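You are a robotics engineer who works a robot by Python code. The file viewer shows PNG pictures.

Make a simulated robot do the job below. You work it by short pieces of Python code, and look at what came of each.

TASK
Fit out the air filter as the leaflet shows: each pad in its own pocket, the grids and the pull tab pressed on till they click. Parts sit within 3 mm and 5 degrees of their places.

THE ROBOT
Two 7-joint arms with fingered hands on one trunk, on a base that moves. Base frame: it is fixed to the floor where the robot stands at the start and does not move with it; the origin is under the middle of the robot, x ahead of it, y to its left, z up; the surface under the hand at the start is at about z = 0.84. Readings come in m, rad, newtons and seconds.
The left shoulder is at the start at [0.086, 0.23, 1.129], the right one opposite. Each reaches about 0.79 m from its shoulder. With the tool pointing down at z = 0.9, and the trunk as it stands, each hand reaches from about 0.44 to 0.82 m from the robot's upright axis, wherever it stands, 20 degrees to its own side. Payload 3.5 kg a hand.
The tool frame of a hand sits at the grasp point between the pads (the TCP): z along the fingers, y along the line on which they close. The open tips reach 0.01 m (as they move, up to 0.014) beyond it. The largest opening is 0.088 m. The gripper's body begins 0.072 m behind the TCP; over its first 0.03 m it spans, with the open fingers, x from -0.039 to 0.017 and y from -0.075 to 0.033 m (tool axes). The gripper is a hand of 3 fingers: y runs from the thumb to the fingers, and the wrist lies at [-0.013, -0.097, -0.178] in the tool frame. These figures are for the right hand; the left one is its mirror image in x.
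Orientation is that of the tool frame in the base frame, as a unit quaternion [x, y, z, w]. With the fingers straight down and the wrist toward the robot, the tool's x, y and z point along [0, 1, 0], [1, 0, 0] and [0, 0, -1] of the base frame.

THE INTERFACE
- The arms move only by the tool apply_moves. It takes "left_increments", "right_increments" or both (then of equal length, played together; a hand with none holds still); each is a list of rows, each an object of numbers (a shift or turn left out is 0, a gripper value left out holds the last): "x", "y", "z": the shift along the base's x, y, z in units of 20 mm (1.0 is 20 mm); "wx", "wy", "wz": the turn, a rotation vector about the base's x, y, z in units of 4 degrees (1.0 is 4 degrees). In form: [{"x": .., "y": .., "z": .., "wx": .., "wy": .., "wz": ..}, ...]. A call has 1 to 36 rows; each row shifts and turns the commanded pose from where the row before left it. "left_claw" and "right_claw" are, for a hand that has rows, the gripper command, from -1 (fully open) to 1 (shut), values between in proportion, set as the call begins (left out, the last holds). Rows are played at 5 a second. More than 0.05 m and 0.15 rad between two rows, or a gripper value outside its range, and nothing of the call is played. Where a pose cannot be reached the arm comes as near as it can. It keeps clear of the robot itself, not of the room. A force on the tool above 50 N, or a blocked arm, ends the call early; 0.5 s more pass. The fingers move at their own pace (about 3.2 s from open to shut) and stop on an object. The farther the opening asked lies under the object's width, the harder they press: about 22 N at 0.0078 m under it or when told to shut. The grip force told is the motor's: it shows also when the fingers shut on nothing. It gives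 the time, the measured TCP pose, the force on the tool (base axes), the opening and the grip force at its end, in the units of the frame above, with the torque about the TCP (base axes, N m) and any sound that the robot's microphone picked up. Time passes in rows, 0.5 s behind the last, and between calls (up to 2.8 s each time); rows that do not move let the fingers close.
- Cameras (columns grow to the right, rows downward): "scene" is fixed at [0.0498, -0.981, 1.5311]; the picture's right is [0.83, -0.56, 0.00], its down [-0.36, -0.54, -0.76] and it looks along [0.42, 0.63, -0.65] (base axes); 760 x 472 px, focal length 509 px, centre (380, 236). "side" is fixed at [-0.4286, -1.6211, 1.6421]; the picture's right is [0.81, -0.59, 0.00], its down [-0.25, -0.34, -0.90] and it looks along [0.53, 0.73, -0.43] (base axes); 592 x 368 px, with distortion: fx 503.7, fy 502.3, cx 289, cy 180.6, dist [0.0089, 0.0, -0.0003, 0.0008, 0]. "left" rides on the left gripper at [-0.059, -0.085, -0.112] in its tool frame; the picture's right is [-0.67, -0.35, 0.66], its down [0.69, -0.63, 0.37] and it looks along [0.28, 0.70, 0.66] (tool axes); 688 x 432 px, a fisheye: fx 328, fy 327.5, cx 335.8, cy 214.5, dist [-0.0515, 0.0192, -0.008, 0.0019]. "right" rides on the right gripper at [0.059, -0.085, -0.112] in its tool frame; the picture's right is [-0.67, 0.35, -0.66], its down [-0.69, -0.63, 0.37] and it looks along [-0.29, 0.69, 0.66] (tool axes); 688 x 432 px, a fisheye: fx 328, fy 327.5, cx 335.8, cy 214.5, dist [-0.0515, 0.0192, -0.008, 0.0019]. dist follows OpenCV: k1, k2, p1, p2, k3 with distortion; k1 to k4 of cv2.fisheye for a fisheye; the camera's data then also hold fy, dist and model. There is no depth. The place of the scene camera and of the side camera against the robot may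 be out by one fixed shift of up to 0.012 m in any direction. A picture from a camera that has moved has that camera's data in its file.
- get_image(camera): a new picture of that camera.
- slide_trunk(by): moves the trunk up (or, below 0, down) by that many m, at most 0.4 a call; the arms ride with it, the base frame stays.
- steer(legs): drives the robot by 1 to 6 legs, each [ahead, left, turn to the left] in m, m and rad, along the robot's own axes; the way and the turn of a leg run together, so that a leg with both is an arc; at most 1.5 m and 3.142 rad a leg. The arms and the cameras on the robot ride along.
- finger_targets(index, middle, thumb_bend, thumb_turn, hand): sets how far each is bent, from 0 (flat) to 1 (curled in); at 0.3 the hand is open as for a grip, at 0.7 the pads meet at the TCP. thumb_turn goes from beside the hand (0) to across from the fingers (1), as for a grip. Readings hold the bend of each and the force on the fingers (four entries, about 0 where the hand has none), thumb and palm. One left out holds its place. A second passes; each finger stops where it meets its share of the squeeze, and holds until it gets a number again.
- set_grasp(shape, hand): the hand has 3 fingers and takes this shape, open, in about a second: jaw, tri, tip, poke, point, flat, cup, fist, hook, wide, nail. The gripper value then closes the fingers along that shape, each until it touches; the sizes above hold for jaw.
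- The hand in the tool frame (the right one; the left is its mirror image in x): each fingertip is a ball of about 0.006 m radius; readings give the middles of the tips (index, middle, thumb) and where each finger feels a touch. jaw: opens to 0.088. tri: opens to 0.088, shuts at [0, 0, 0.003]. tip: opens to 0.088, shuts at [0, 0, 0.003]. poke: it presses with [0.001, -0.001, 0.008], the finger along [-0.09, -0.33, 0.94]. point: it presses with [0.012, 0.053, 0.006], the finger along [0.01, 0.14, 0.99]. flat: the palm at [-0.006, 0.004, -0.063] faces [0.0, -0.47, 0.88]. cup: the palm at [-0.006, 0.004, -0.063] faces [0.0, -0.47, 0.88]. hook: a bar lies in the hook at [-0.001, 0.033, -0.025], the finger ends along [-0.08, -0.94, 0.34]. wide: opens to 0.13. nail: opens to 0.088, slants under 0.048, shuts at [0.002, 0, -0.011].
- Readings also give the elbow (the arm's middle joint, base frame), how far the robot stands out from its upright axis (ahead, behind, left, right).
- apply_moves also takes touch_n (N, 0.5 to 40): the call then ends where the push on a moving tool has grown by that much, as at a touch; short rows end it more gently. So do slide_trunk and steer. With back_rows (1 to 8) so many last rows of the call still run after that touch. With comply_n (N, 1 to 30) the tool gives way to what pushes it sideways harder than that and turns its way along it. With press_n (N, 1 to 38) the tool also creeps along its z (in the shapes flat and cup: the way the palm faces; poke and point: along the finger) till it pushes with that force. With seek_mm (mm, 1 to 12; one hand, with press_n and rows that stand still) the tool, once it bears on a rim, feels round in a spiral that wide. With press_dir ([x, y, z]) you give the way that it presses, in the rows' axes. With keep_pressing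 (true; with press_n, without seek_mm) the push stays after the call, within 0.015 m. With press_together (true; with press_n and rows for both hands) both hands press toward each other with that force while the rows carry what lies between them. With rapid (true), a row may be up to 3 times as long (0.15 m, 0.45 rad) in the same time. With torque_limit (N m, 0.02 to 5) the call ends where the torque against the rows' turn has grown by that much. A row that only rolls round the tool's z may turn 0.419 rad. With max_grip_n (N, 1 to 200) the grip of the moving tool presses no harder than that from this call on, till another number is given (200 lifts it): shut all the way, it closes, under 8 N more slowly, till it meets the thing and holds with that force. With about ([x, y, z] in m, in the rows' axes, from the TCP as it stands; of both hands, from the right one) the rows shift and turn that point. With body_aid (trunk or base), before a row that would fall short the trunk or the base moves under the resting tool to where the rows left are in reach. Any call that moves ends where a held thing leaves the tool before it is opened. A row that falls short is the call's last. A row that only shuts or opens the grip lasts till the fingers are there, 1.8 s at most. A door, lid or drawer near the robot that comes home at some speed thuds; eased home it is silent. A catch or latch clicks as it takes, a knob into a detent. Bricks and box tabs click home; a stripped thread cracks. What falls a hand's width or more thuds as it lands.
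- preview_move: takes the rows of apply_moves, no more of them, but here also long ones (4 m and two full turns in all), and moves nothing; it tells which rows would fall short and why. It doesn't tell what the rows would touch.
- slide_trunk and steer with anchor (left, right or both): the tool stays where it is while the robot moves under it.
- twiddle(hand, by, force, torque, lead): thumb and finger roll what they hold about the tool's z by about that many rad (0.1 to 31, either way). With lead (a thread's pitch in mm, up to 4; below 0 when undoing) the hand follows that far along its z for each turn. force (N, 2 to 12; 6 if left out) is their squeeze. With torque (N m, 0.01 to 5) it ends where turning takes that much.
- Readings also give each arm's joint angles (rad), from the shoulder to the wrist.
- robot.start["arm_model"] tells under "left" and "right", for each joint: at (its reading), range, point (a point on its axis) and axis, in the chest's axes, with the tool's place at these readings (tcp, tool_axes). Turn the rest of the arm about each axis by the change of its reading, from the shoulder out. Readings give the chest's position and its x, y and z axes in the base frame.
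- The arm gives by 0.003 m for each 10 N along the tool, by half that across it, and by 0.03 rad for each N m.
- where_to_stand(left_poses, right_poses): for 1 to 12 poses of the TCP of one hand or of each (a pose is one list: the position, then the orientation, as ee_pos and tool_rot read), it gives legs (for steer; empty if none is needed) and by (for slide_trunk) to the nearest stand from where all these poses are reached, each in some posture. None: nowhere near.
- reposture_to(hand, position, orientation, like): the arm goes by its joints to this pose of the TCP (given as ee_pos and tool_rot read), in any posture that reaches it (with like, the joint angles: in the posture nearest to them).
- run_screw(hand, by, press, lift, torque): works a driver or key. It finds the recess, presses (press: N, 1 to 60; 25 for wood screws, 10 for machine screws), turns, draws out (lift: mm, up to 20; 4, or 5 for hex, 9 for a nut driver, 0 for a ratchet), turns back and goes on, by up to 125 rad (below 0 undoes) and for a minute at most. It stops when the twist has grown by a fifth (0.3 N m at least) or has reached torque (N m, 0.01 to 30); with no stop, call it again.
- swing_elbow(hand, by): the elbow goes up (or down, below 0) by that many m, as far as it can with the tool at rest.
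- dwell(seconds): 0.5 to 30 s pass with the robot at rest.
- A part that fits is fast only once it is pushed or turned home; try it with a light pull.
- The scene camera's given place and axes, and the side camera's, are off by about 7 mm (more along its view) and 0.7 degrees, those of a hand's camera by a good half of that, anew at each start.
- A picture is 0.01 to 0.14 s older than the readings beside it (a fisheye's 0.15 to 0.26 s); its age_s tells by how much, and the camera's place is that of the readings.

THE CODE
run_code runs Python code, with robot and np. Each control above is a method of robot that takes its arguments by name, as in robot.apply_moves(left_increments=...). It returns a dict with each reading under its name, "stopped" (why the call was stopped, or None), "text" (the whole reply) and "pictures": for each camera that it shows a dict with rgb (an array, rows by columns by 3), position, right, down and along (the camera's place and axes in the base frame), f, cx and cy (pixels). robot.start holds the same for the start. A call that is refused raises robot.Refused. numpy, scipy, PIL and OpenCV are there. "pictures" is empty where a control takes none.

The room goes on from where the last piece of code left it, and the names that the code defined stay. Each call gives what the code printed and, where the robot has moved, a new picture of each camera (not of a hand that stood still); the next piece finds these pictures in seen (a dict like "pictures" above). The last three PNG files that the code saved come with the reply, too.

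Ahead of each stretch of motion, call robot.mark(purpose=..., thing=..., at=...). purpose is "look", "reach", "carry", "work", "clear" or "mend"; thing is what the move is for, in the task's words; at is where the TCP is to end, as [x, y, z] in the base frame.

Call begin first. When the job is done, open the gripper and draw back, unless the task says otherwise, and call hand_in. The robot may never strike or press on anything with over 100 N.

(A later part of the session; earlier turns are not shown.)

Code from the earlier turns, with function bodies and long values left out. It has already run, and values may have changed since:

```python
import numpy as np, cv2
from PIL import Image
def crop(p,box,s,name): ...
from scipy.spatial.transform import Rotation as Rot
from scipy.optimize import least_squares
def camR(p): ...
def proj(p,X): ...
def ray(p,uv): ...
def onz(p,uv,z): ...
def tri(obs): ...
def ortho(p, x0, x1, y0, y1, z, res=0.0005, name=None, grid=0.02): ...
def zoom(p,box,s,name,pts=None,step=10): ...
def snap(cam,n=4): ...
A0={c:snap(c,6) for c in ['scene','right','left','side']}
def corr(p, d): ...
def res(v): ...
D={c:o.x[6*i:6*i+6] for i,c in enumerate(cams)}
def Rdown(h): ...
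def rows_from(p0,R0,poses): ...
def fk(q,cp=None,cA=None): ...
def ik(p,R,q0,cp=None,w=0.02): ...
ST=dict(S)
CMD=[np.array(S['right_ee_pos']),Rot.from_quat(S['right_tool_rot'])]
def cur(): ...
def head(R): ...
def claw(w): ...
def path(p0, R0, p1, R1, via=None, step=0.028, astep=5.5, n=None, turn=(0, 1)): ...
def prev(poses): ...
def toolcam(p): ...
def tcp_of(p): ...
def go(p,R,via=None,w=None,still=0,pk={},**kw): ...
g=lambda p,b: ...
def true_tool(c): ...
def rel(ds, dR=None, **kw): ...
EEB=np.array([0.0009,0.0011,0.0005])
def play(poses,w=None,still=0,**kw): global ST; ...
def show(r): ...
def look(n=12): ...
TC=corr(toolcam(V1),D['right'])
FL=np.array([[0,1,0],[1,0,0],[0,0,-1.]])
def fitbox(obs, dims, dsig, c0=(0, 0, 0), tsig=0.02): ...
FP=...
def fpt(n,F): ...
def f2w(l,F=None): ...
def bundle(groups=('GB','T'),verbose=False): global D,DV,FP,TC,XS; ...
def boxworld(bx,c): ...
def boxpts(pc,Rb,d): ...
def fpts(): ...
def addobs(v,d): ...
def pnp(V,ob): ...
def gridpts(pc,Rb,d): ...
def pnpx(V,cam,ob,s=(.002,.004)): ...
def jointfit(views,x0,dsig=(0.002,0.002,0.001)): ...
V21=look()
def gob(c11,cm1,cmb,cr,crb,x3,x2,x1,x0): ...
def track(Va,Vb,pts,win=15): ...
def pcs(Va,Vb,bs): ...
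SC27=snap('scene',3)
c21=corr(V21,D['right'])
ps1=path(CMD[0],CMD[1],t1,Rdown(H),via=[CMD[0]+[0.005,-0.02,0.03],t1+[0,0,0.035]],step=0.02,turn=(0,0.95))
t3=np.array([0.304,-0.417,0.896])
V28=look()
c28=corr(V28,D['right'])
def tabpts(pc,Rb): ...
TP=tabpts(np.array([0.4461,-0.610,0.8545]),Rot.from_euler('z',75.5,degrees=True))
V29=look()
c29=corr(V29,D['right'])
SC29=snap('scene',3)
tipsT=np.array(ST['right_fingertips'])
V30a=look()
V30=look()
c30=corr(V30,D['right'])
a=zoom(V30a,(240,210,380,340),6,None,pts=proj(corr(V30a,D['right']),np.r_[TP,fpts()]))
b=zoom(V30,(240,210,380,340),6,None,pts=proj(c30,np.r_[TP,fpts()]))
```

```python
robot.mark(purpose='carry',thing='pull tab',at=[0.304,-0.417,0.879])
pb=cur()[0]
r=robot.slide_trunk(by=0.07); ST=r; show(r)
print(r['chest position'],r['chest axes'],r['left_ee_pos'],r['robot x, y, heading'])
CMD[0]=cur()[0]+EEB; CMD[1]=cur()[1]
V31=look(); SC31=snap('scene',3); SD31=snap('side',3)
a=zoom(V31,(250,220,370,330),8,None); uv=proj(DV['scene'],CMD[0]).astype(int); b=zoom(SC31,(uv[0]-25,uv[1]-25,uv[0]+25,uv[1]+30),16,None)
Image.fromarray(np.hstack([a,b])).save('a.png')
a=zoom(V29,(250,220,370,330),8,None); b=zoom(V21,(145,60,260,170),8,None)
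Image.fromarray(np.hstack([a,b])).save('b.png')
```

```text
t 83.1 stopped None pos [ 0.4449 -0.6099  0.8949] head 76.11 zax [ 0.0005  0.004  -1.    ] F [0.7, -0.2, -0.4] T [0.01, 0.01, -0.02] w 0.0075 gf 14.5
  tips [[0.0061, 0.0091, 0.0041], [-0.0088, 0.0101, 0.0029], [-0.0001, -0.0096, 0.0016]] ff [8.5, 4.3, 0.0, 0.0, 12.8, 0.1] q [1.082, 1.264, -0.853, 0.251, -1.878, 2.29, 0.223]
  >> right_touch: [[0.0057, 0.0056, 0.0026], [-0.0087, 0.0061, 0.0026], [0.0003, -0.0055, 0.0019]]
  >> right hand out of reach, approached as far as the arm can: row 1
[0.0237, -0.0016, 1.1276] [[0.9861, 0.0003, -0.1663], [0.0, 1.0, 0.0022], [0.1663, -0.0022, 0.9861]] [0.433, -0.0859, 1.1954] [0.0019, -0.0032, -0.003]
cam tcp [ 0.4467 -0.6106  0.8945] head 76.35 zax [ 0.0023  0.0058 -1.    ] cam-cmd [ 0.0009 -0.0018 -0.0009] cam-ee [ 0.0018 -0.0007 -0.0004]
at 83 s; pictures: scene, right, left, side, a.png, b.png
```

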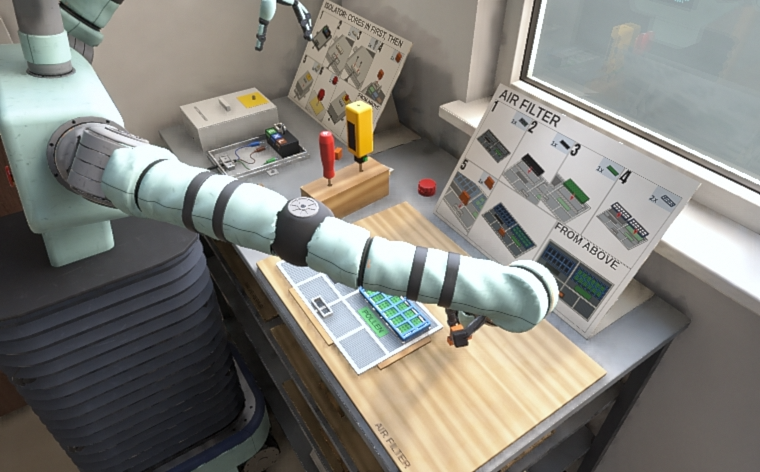

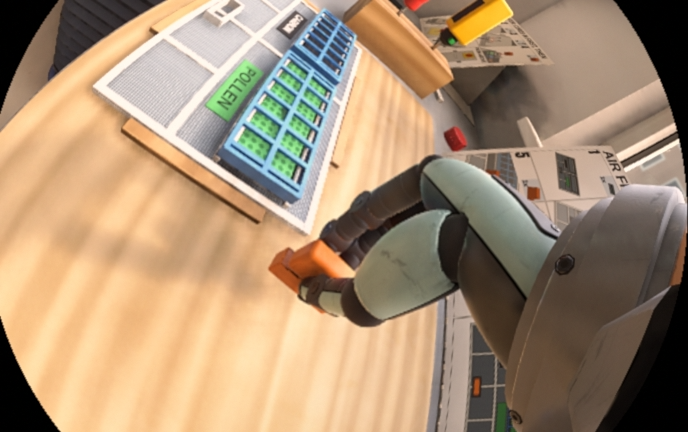

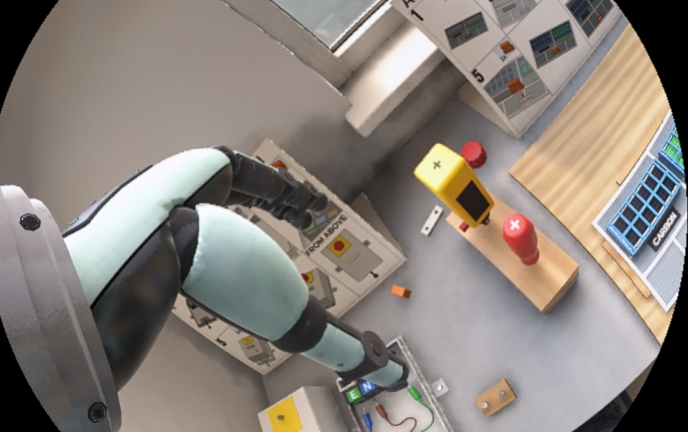

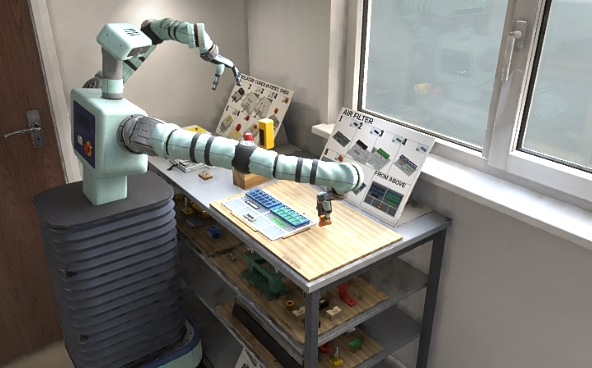

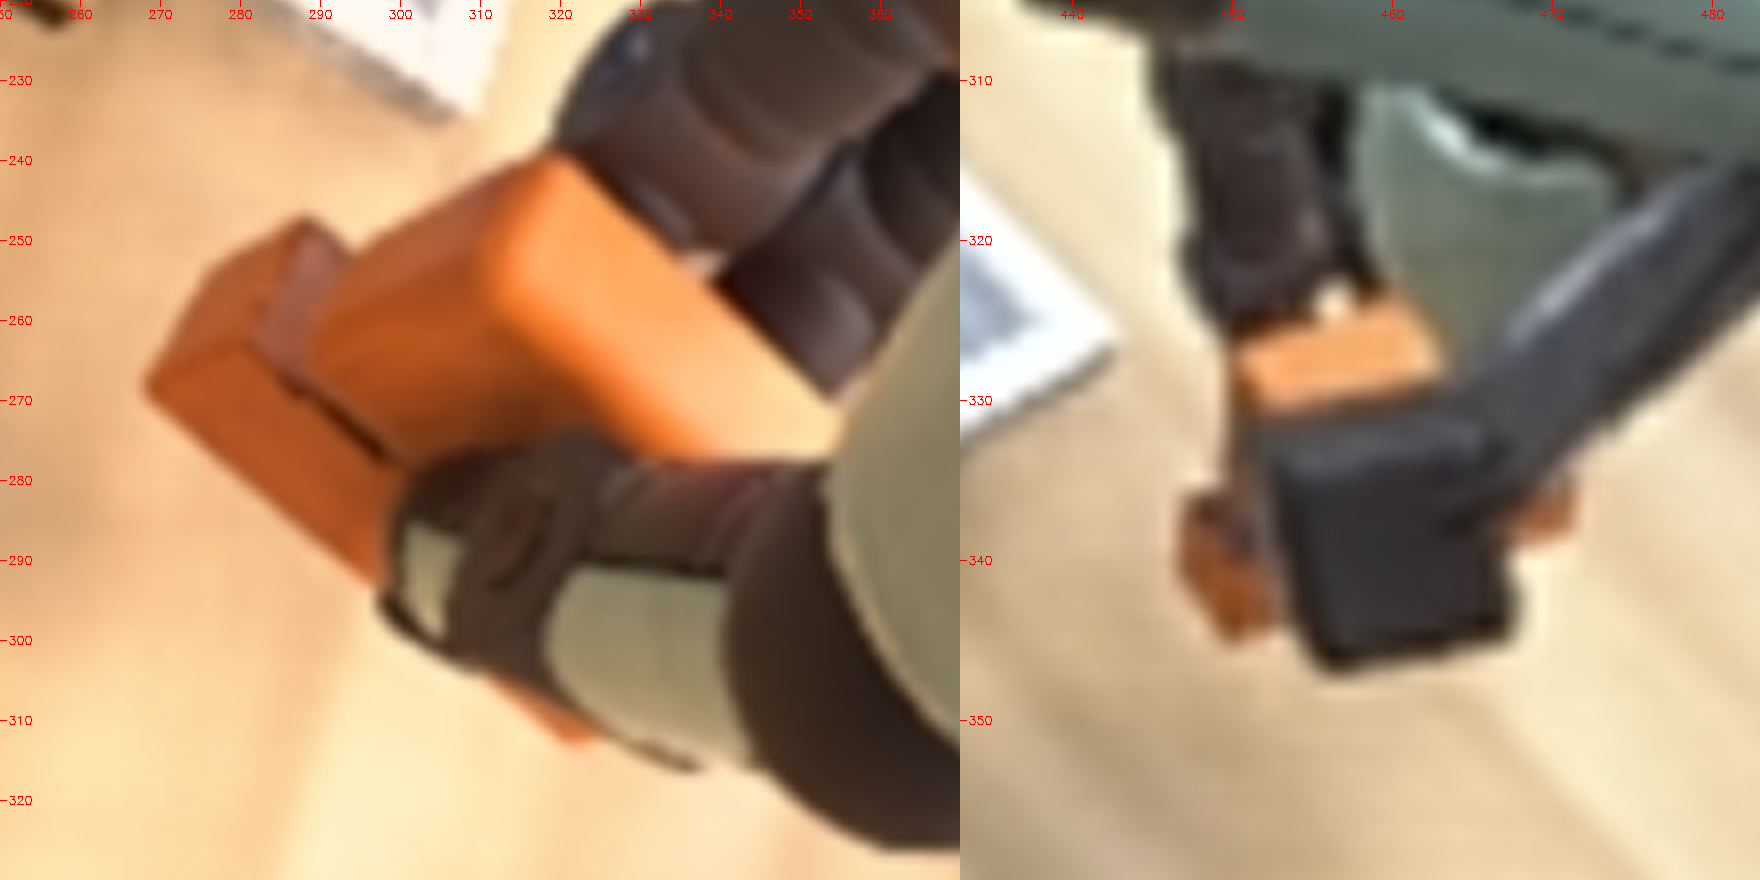

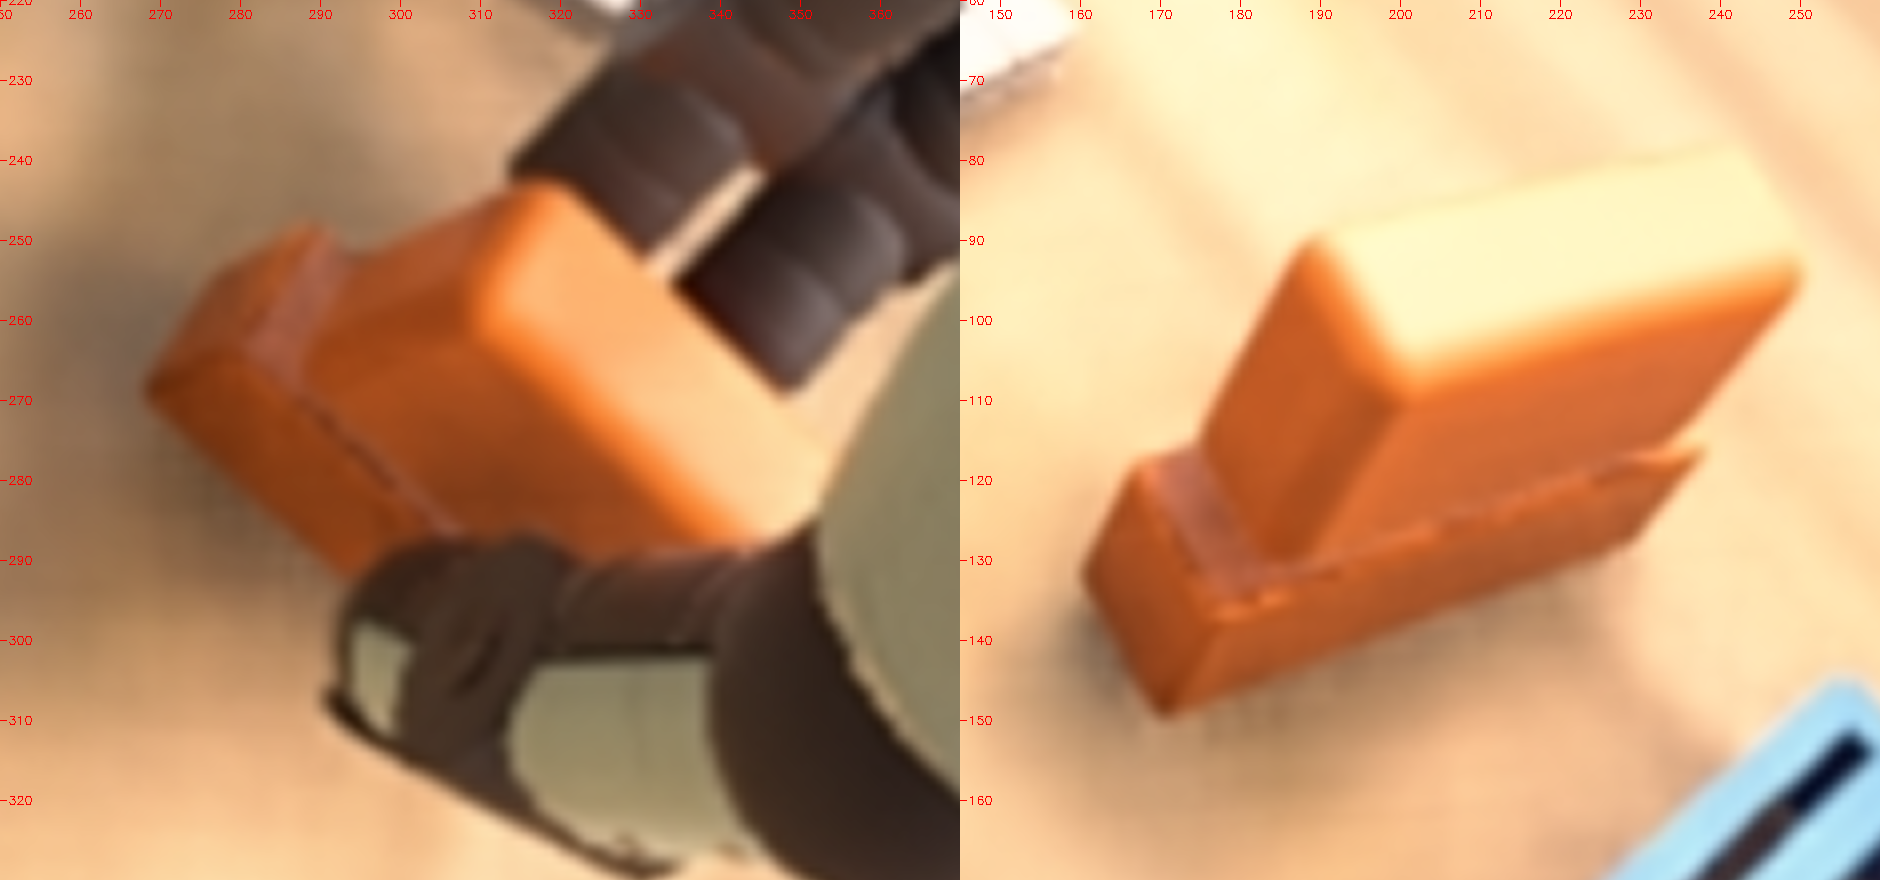

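```python
def raydist(c,uv,P,d):
    r=ray(c,uv); n=np.cross(r,d); n/=np.linalg.norm(n); return abs((P-c['position'])@n)
def tabres(c,pc,Rb,dm,ob):
    w,l,h,w2,l2,Ht,rr=dm; r=[]; k=328/np.linalg.norm(pc-c['position'])
    for s,uv in ob:
        if s[0]=='top': r.append((raydist(c,uv,pc+Rb.apply([s[1]*(w2/2-rr),0,Ht-rr]),Rb.apply([0,1,0]))-rr)*k)
        elif s[0]=='v': r.append((raydist(c,uv,pc+Rb.apply([s[1]*(w2/2-rr),s[2]*(l2/2-rr),0]),Rb.apply([0,0,1]))-rr)*k)
        else: r+=list(proj(c,pc+Rb.apply([s[0]*w/2,s[1]*l/2,s[2]*h]))-uv)
    return np.array(r)
def sres(c,uv,P,d,out):
    r=ray(c,uv); n=np.cross(r,d); n/=np.linalg.norm(n)
    if n@out<0: n=-n
    return (c['position']-P)@n
def tabres(c,pc,Rb,dm,ob):
    w,l,h,w2,l2,Ht,rr=dm; r=[]; k=c['f']/np.linalg.norm(pc-c['position'])
    for s,uv in ob:
        if s[0]=='top': r.append((sres(c,uv,pc+Rb.apply([s[1]*(w2/2-rr),0,Ht-rr]),Rb.apply([0,1,0]),Rb.apply([s[1],0,1]))-rr)*k)
        elif s[0]=='v': r.append((sres(c,uv,pc+Rb.apply([s[1]*(w2/2-rr),s[2]*(l2/2-rr),0]),Rb.apply([0,0,1]),Rb.apply([s[1],s[2],0]))-rr)*k)
        else: r+=list(proj(c,pc+Rb.apply([s[0]*w/2,s[1]*l/2,s[2]*h]))-uv)
    return np.array(r)
HC=dict(TC); HC['position']=FL@TC['position']; HC['right'],HC['down'],HC['along']=camR(TC)@FL  # camera in hand-level axes
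o21=[((-1,1,0),(170.6,150)),((1,1,0),(160,131.5)),((1,1,1),(167.1,118.25)),((-1,1,1),(177.75,136.5)),((-1,-1,0),(228.75,127.9)),((-1,-1,1),(238.25,116.25)),
     (('v',1,1),(175.6,114)),(('v',1,1),(186.25,92.75)),(('v',-1,-1),(235,114)),(('v',-1,-1),(248.1,98.1)),(('top',1),(200,86.9)),(('top',1),(225,80.6))]
o29=[((-1,1,0),(267.9,268.5)),((1,1,0),(277.5,253.75)),((1,1,1),(289,247.75)),((-1,1,1),(280,264)),(('v',1,1),(297.5,250.4)),(('v',1,1),(313.1,243.4))]+[(('top',1),u) for u in [(323.75,245),(330.6,252.1),(334.4,256.25),(348.1,269.4)]]
o31=[((-1,1,0),(267.6,268.4)),((1,1,0),(276.5,253.5)),((1,1,1),(287.9,246.75)),((-1,1,1),(280.4,262.9)),((-1,-1,0),(321.9,313.1)),(('v',1,1),(296.25,250.4)),(('v',1,1),(313.1,241))]+[(('top',1),u) for u in [(323.75,241.9),(335,251.9),(340,256),(353.75,269.75)]]
dm0=np.array([0.0105,0.038,0.010,0.0105,0.033,0.028,0.002])
def f(x):
    dm=x[:7]
    return np.r_[tabres(c21,np.r_[x[7:9],0.8545],Rot.from_euler('z',x[9]),dm,o21)/0.5,tabres(c29,np.r_[x[10:12],0.8545],Rot.from_euler('z',x[12]),dm,o29)/0.5,
      tabres(HC,x[13:16],Rot.from_rotvec(x[16:19]),dm,o31)/0.5,(dm-dm0)/np.array([.001,.001,.002,.001,.002,.002,.0005]),(x[15]+0.0185)/0.001,(x[12]-x[9])/0.01]
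o=least_squares(f,np.r_[dm0,0.4461,-0.610,np.radians(75.5),0.4461,-0.611,np.radians(75.5),-0.002,0,-0.0185,0,0,0],x_scale=0.001)
DM=o.x[:7]; print(DM,o.x[7:9],o.x[10:12],np.degrees(o.x[[9,12]])); print('in hand',o.x[13:16],np.degrees(o.x[16:19])); print(np.round(o.fun,1))
sd=np.sqrt(np.diag(np.linalg.inv(o.jac.T@o.jac))); print(sd[13:16],np.degrees(sd[16:19]))
tp_,tR=o.x[13:16],Rot.from_rotvec(o.x[16:19])
def hand_for(tp_,tR,goal,yaw):
    Rl=Rot.from_euler('z',yaw,degrees=True)*tR.inv(); return np.array(goal)-Rl.apply(tp_), Rl*Rot.from_matrix(FL)
t3,R3=hand_for(tp_,tR,(0.3021,-0.417,0.873),-0.15); print(t3,head(R3),R3.as_matrix()[:,2])
ps2=path(CMD[0],CMD[1],t3,R3,via=[CMD[0]+[-0.015,0.005,0.04],t3+[0.005,-0.01,0.04]],step=0.022,turn=(0.03,0.95))
prev(ps2+[(t3-[0,0,0.016],R3)]); print(np.array([p for p,R in ps2]))
```

```text
[0.0108 0.0383 0.0108 0.0108 0.0327 0.0312 0.0019] [ 0.4463 -0.6102] [ 0.4461 -0.6112] [75.5013 75.7424]
in hand [-0.0032 -0.0002 -0.0181] [0.3564 3.7554 1.5599]
[-0.2 -0.6  1.3  0.7 -0.3  0.2 -0.9  0.7  0.5 -0.5 -0.  -0.5 -0.6  0.5 -0.2  0.3 -0.7  0.6 -0.   0.6  0.5 -0.   0.7 -0.1 -1.3 -1.2  0.9 -0.2  0.7
  0.2 -0.4 -0.3  0.3  1.3 -0.1  0.3  1.6 -0.2 -0.8 -0.5 -0.5 -0.5 -0.6 -0.1 -0.4  0.2  0.9 -0.5  0.3  0.3  0.4  0.3 -0.1  1.6 -0.2  0.4  0.4]
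[0.0005 0.0004 0.0008] [0.6823 0.8902 0.6012]
[ 0.3042 -0.4168  0.8912] -1.7004536140801783 [ 0.0654 -0.0073 -0.9978]
every row is in reach
right fingertips at the last pose, as now bent (base frame): [[0.311, -0.413, 0.871], [0.312, -0.428, 0.873], [0.292, -0.419, 0.872]]
[[ 0.4432 -0.6072  0.9004]
 [ 0.439  -0.6032  0.9054]
 [ 0.4334 -0.597   0.9099]
 [ 0.4268 -0.5892  0.9137]
 [ 0.4195 -0.5799  0.9167]
 [ 0.4115 -0.5696  0.9192]
 [ 0.403  -0.5584  0.9211]
 [ 0.3942 -0.5464  0.9224]
 [ 0.3851 -0.534   0.9232]
 [ 0.376  -0.5213  0.9234]
 [ 0.3668 -0.5085  0.9231]
 [ 0.3578 -0.4957  0.9223]
 [ 0.349  -0.4831  0.921 ]
 [ 0.3405 -0.471   0.9192]
 [ 0.3326 -0.4595  0.9168]
 [ 0.3253 -0.4488  0.9139]
 [ 0.3187 -0.4391  0.9104]
 [ 0.313  -0.4307  0.9064]
 [ 0.3086 -0.4239  0.9017]
 [ 0.3055 -0.4191  0.8964]
 [ 0.3042 -0.4168  0.8912]]
at 83 s; pictures: scene, side
```

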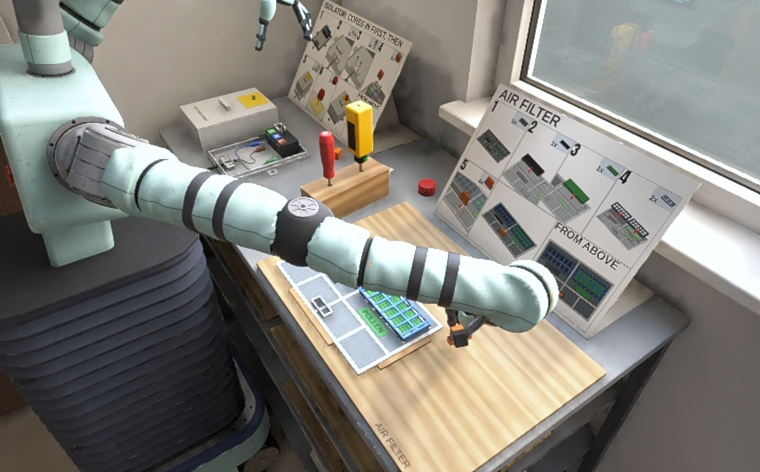

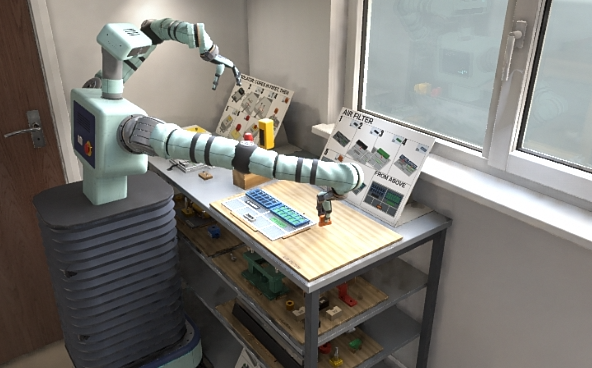

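```python
play(ps2,still=2)
V32=look(); c=corr(V32,D['right']); SC32=snap('scene',3); SD32=snap('side',3)
zoom(V32,(0,0,688,432),2,'a.png',step=50,pts=proj(c,fpts()))
a=zoom(V32,(235,225,365,345),8,None,pts=proj(c,fpts())); b=zoom(SC32,(295,265,350,325),16,None,pts=proj(DV['scene'],fpts()))
Image.fromarray(np.hstack([a,b])).save('b.png')
```

```text
t 88.6 stopped None pos [ 0.302  -0.4179  0.8909] head -1.61 zax [ 0.0635 -0.008  -0.998 ] F [0.0, 0.1, 0.6] T [-0.02, 0.0, -0.01] w 0.0074 gf 14.5
  tips [[0.0063, 0.0081, 0.0035], [-0.0075, 0.0102, 0.0023], [-0.0001, -0.0096, 0.0016]] ff [8.0, 4.1, 0.0, 0.0, 12.2, 0.1] q [-0.497, 0.824, 0.668, 2.492, -2.599, 1.487, 2.981]
  >> left_mean force: [-0.1, 0.21, 0.02]
  >> right_mean force: [0.0, -0.08, -0.32]
  >> right_touch: [[0.0055, 0.005, 0.0033], [-0.0091, 0.0062, 0.003], [0.0002, -0.0075, 0.0023]]
  CMD [ 0.3042 -0.4168  0.8912]
cam tcp [ 0.3033 -0.4178  0.8915] head -1.50 zax [ 0.0647 -0.0079 -0.9979] cam-cmd [-0.0009 -0.001   0.0003] cam-ee [0.0013 0.0001 0.0006]
at 89 s; pictures: scene, right, side, a.png, b.png
```

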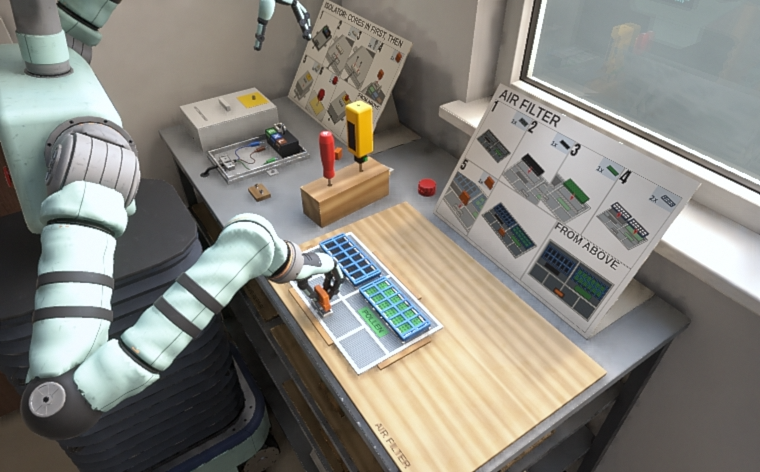

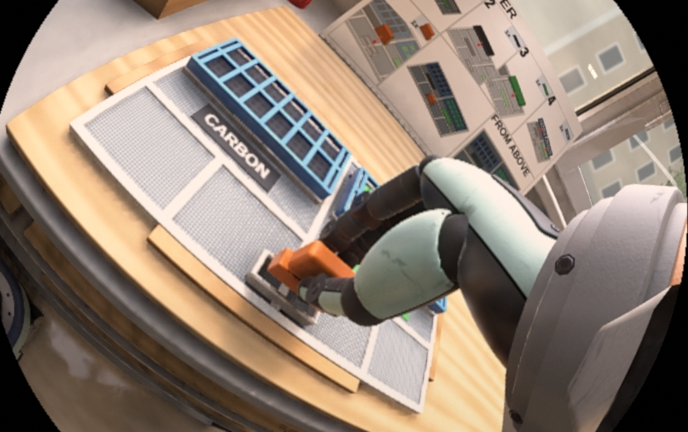

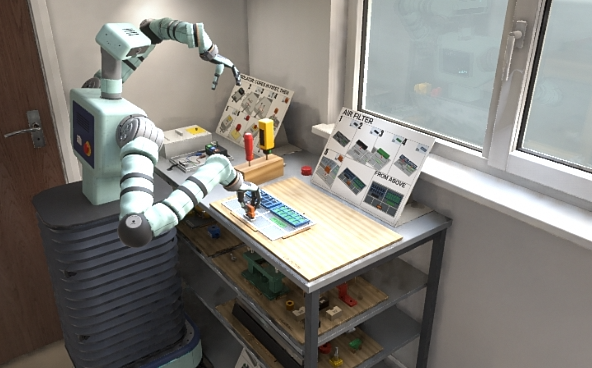

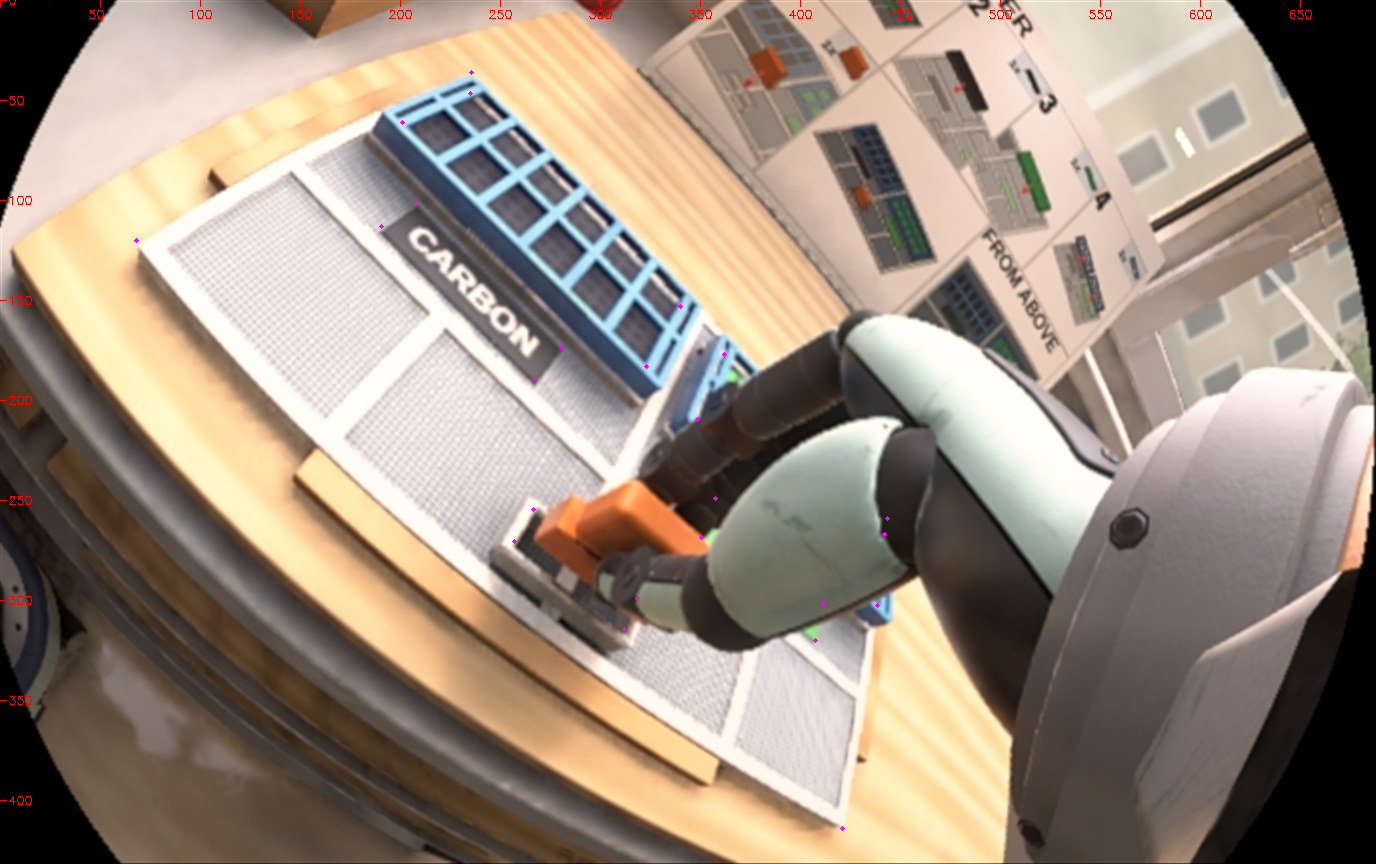

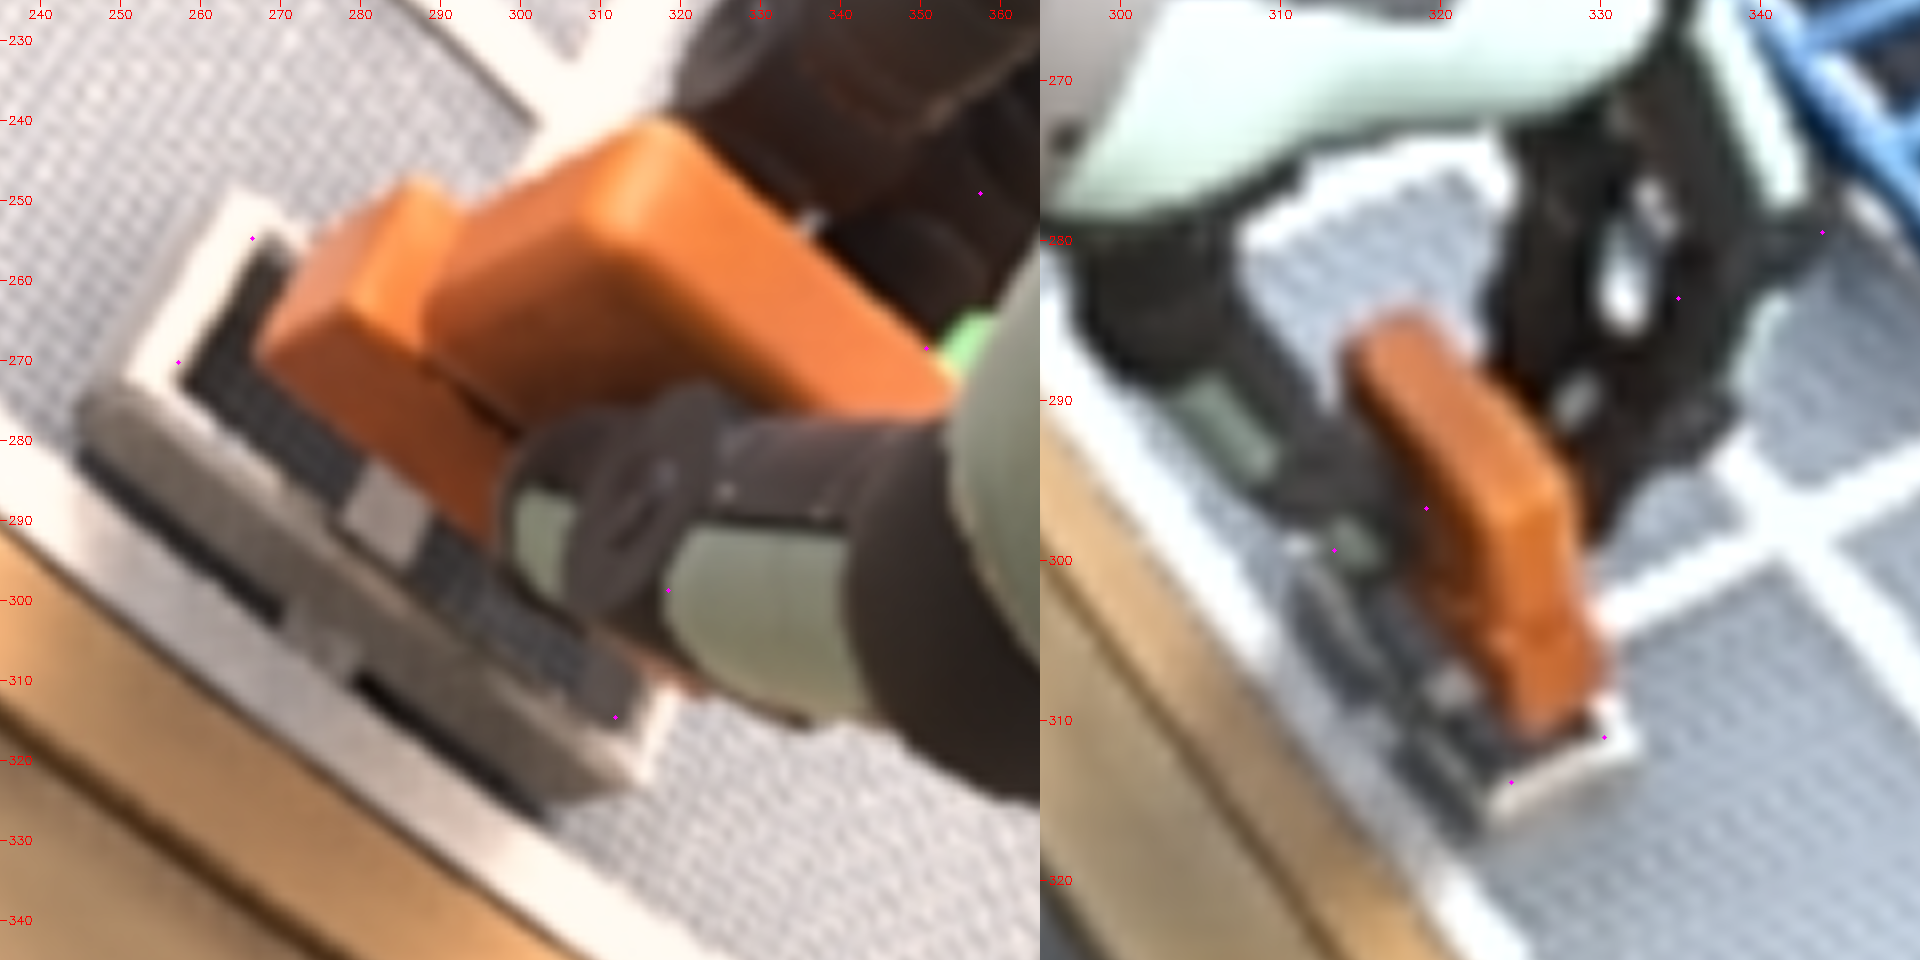

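```python
FP['sx']+=0.0003; FP['sw']=0.006
c32=pnp(V32,dict(F2=(68.8,121.8),F3=(421,412.3),L2=(190.7,114),L3=(268,192.5),L4=(281,175.5),S1=(267.5,255.8),S2=(257.3,272),S3=(313.5,316.5)))
o32=[((-1,1,0),(266.3,269)),((1,1,0),(275.5,254.3)),((1,1,1),(286.7,247.4)),((-1,1,1),(279.3,263.5)),((-1,-1,0),(321.5,312.8)),(('v',1,1),(296.25,250)),(('v',1,1),(313.1,240.8))]+[(('top',1),u) for u in [(323.75,243),(335,253),(345,262)]]
p,R=true_tool(c32); M=R.as_matrix()@FL; pc0=p+M@tp_; Rb0=Rot.from_matrix(M)*tR
print('by grip',pc0,Rb0.as_euler('xyz',degrees=True))
o=least_squares(lambda x:np.r_[tabres(c32,x[:3],Rot.from_rotvec(x[3:]),DM,o32)/0.5,(x[:3]-pc0)/0.001,(x[3:]-Rb0.as_rotvec())/0.02],np.r_[pc0,0,0,0],x_scale=0.001)
pc,Rb=o.x[:3],Rot.from_rotvec(o.x[3:]); SK=f2w((FP['sx'],0,FP['zs'])); print('fit',pc,np.degrees(o.x[3:]),'socket',SK)
def wire(im,c,box,s,pc,Rb,w,l,z0,z1,col):
    P=lambda a,b,z:tuple(np.round((proj(c,pc+Rb.apply([a*w/2,b*l/2,z]))-box[:2])*s).astype(int).tolist())
    cs=[(1,1),(-1,1),(-1,-1),(1,-1)]
    for i in range(4):
        a,b=cs[i]; a2,b2=cs[(i+1)%4]
        for z in (z0,z1): cv2.line(im,P(a,b,z),P(a2,b2,z),col,1)
        cv2.line(im,P(a,b,z0),P(a,b,z1),col,1)
def tabview(V,c,box,s):
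    im=zoom(V,box,s,None); I=Rot.from_euler('z',FP['yaw'])
    wire(im,c,box,s,pc,Rb,DM[0],DM[1],0,DM[2],(0,0,255)); wire(im,c,box,s,pc,Rb,DM[3],DM[4],DM[2],DM[5],(0,0,255))
    wire(im,c,box,s,SK,I,0.012,0.040,0,0,(0,200,0)); wire(im,c,box,s,SK,I,0.018,0.046,-0.0072,0,(0,200,0)); return im
Image.fromarray(np.hstack([tabview(V32,c32,(235,225,365,345),8),tabview(SC32,DV['scene'],(295,265,350,325),16)])).save('b.png')
```

```text
pnp d [-0.0009 -0.0013 -0.0008 -0.0018  0.0035  0.0002] res [-0.3  0.5 -0.1  1.5  0.1  0.9  0.2 -0.9 -0.2 -0.6  0.3 -0.2  1.  -0.  -0.9 -0.6]
 tool [ 0.3032 -0.4166  0.8922] head -1.65 [ 0.0658 -0.0106 -0.9978]
by grip [ 0.3011 -0.4169  0.874 ] [-0.1955 -0.0246 -0.1122]
fit [ 0.3008 -0.4166  0.8738] [-0.4242  0.0001  0.6139] socket [ 0.3024 -0.417   0.8651]
at 89 s; pictures: b.png
```

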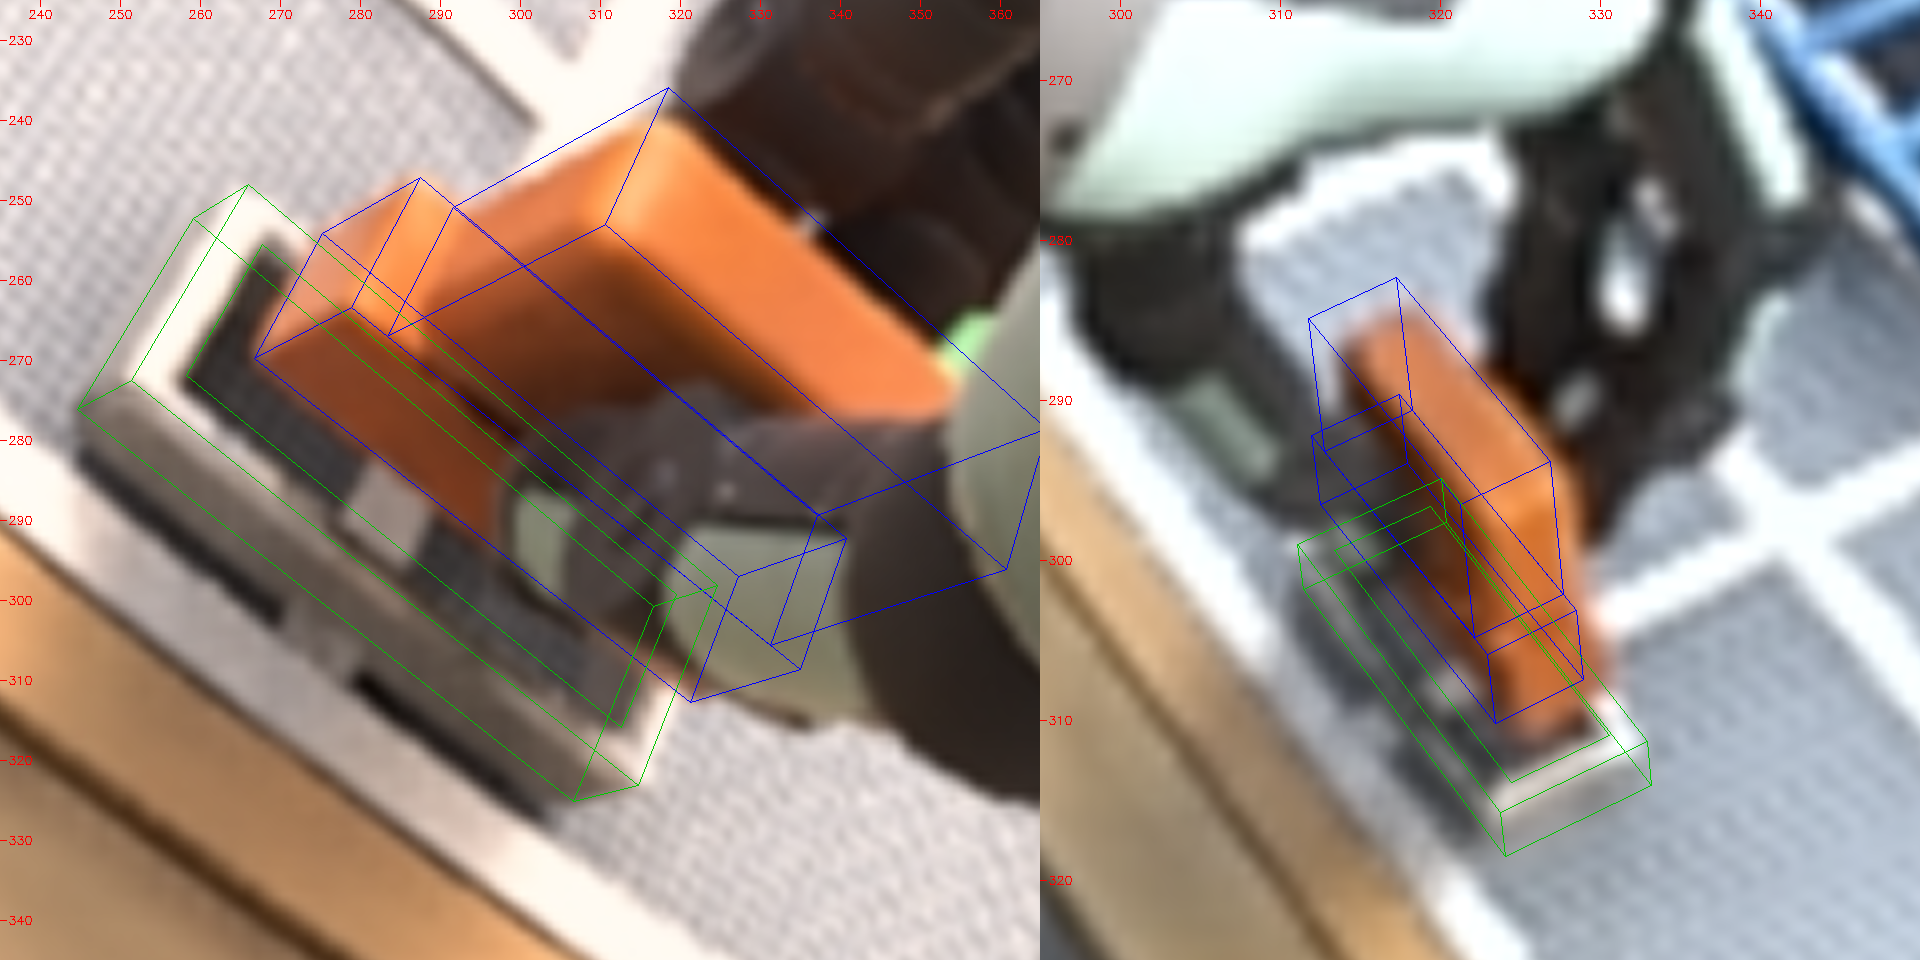

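```python
pcs(A0['scene'],SC32,dict(frame_near=(332,326,372,366),board=(380,400,444,464),cross=(332,292,356,316)))
pcs(A0['scene'],SC31,dict(socket=(304,288,340,324)))
pcs(SC27,SC32,dict(frame_near=(332,326,372,366)))
oS=[((-1,-1,0),(324.8,311.4)),((1,-1,0),(330.3,308.7)),((1,-1,1),(330,304.5)),((-1,-1,1),(324.2,306.7)),(('top',1),(321.9,287.8)),(('top',1),(325.6,292)),(('v',1,-1),(328.4,298)),(('v',1,-1),(328.8,302))]
o=least_squares(lambda x:np.r_[tabres(c32,x[:3],Rot.from_rotvec(x[3:6]),DM*x[6],o32)/0.5,tabres(DV['scene'],x[:3],Rot.from_rotvec(x[3:6]),DM*x[6],oS)/0.4,(x[3:6]-Rb0.as_rotvec())/0.02,(x[6]-1)/0.02],np.r_[pc0,0,0,0,1],x_scale=0.001)
pc,Rb=o.x[:3],Rot.from_rotvec(o.x[3:6]); print('fit',pc,np.degrees(o.x[3:6]),o.x[6],'socket',SK); print(np.round(o.fun,1))
print('S3',tri([(c32,(313.5,316.5)),(DV['scene'],(324.2,313.6))]),fpt('S3',FP))
print('outer',tri([(c32,(316,323.5)),(DV['scene'],(323.3,316))]),SK+[-0.009,-0.023,0])
a=tabview(SC32,DV['scene'],(305,278,340,323),20); b=tabview(SC31,DV['scene'],(305,278,340,323),20); c_=zoom(SD32,(238,195,263,225),30,None)
Image.fromarray(np.hstack([a,b,c_])).save('b.png')
```

```text
frame_near [-0.13  0.14]
board [0.02 0.11]
cross [-0.45 -0.24]
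socket [-0.38 -0.29]
frame_near [0.05 0.01]
fit [ 0.3026 -0.4179  0.8713] [-0.3987  0.1517  0.5018] 1.0183600778416004 socket [ 0.3024 -0.417   0.8651]
[ 0.9  1.5 -0.4 -0.2  1.5 -0.5 -0.8 -0.4 -0.7  0.2 -0.3 -0.4  0.   0.3  0.3 -0.  -0.2  0.3 -0.3  0.  -0.8  0.4  0.6 -0.5 -0.1  0.3  0.4 -0.2  0.2
  0.5  0.9]
S3 (array([ 0.2958, -0.4371,  0.8661]), [array([ 0.1, -0.1]), array([-0.,  0.])]) [ 0.2963 -0.437   0.8651]
outer (array([ 0.2926, -0.4404,  0.8658]), [array([-0.4,  0.7]), array([ 0.2, -0.2])]) [ 0.2934 -0.44    0.8651]
at 89 s; pictures: none, as the robot has not moved
```

View /workdir/runs/start0/b.png

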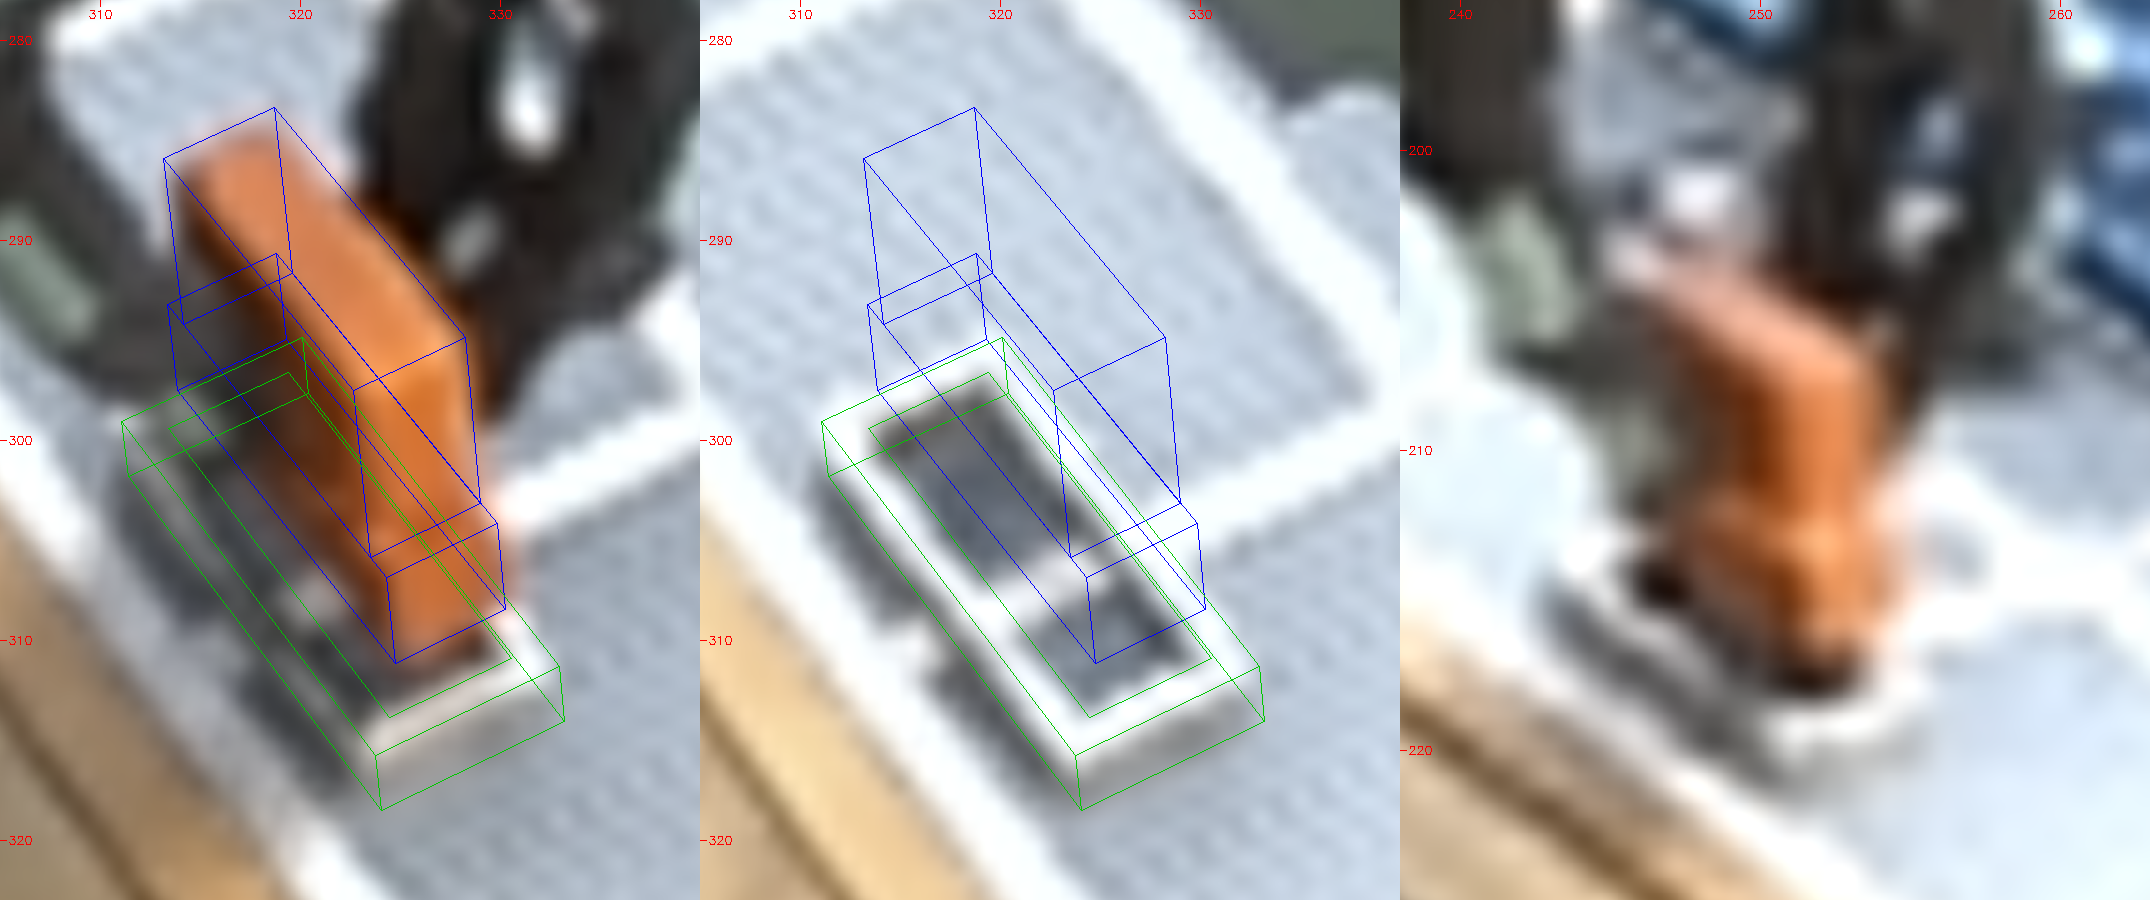

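```python
z0=CMD[0][2]
r=rel([(-0.0004,0.0003,-0.001),(-0.0003,0.0003,-0.0012)]+[(0,0,-0.0012)]*11,dR=[(0,0,-0.2),(0,0,-0.2)],touch_n=3)
print('went',z0-CMD[0][2])
V33=look(); c=corr(V33,D['right']); SC33=snap('scene',3)
a=zoom(V33,(235,225,365,345),8,None,pts=proj(c,fpts())); b=zoom(SC33,(295,265,350,325),16,None,pts=proj(DV['scene'],fpts()))
Image.fromarray(np.hstack([a,b])).save('a.png')
```

```text
t 90.5 stopped stopped in row 7 (right hand): the force on the tool changed by as much as was asked; the commanded pose now lies on the row's line, as far along as the tool got pos [ 0.3015 -0.4182  0.8845] head -1.85 zax [ 0.0635 -0.0081 -0.9979] F [-0.6, 0.2, 0.3] T [0.01, 0.01, 0.0] w 0.0074 gf 13.8
  tips [[0.0049, 0.0079, 0.0036], [-0.0087, 0.0085, 0.0032], [0.0014, -0.0107, 0.0028]] ff [9.1, 3.4, 0.0, 0.0, 12.7, 0.0] q [-0.466, 0.77, 0.66, 2.492, -2.641, 1.531, 2.93]
  >> right_touch: [[0.0051, 0.0048, 0.0031], [-0.0079, 0.0042, 0.0027], [0.0009, -0.0076, 0.0026]]
  CMD [ 0.3035 -0.4162  0.885 ]
went 0.006226965931100059
cam tcp [ 0.3032 -0.4181  0.8866] head -1.88 zax [ 0.064  -0.0098 -0.9979] cam-cmd [-0.0003 -0.002   0.0016] cam-ee [0.0017 0.0001 0.0021]
at 91 s; pictures: scene, right, side, a.png
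```

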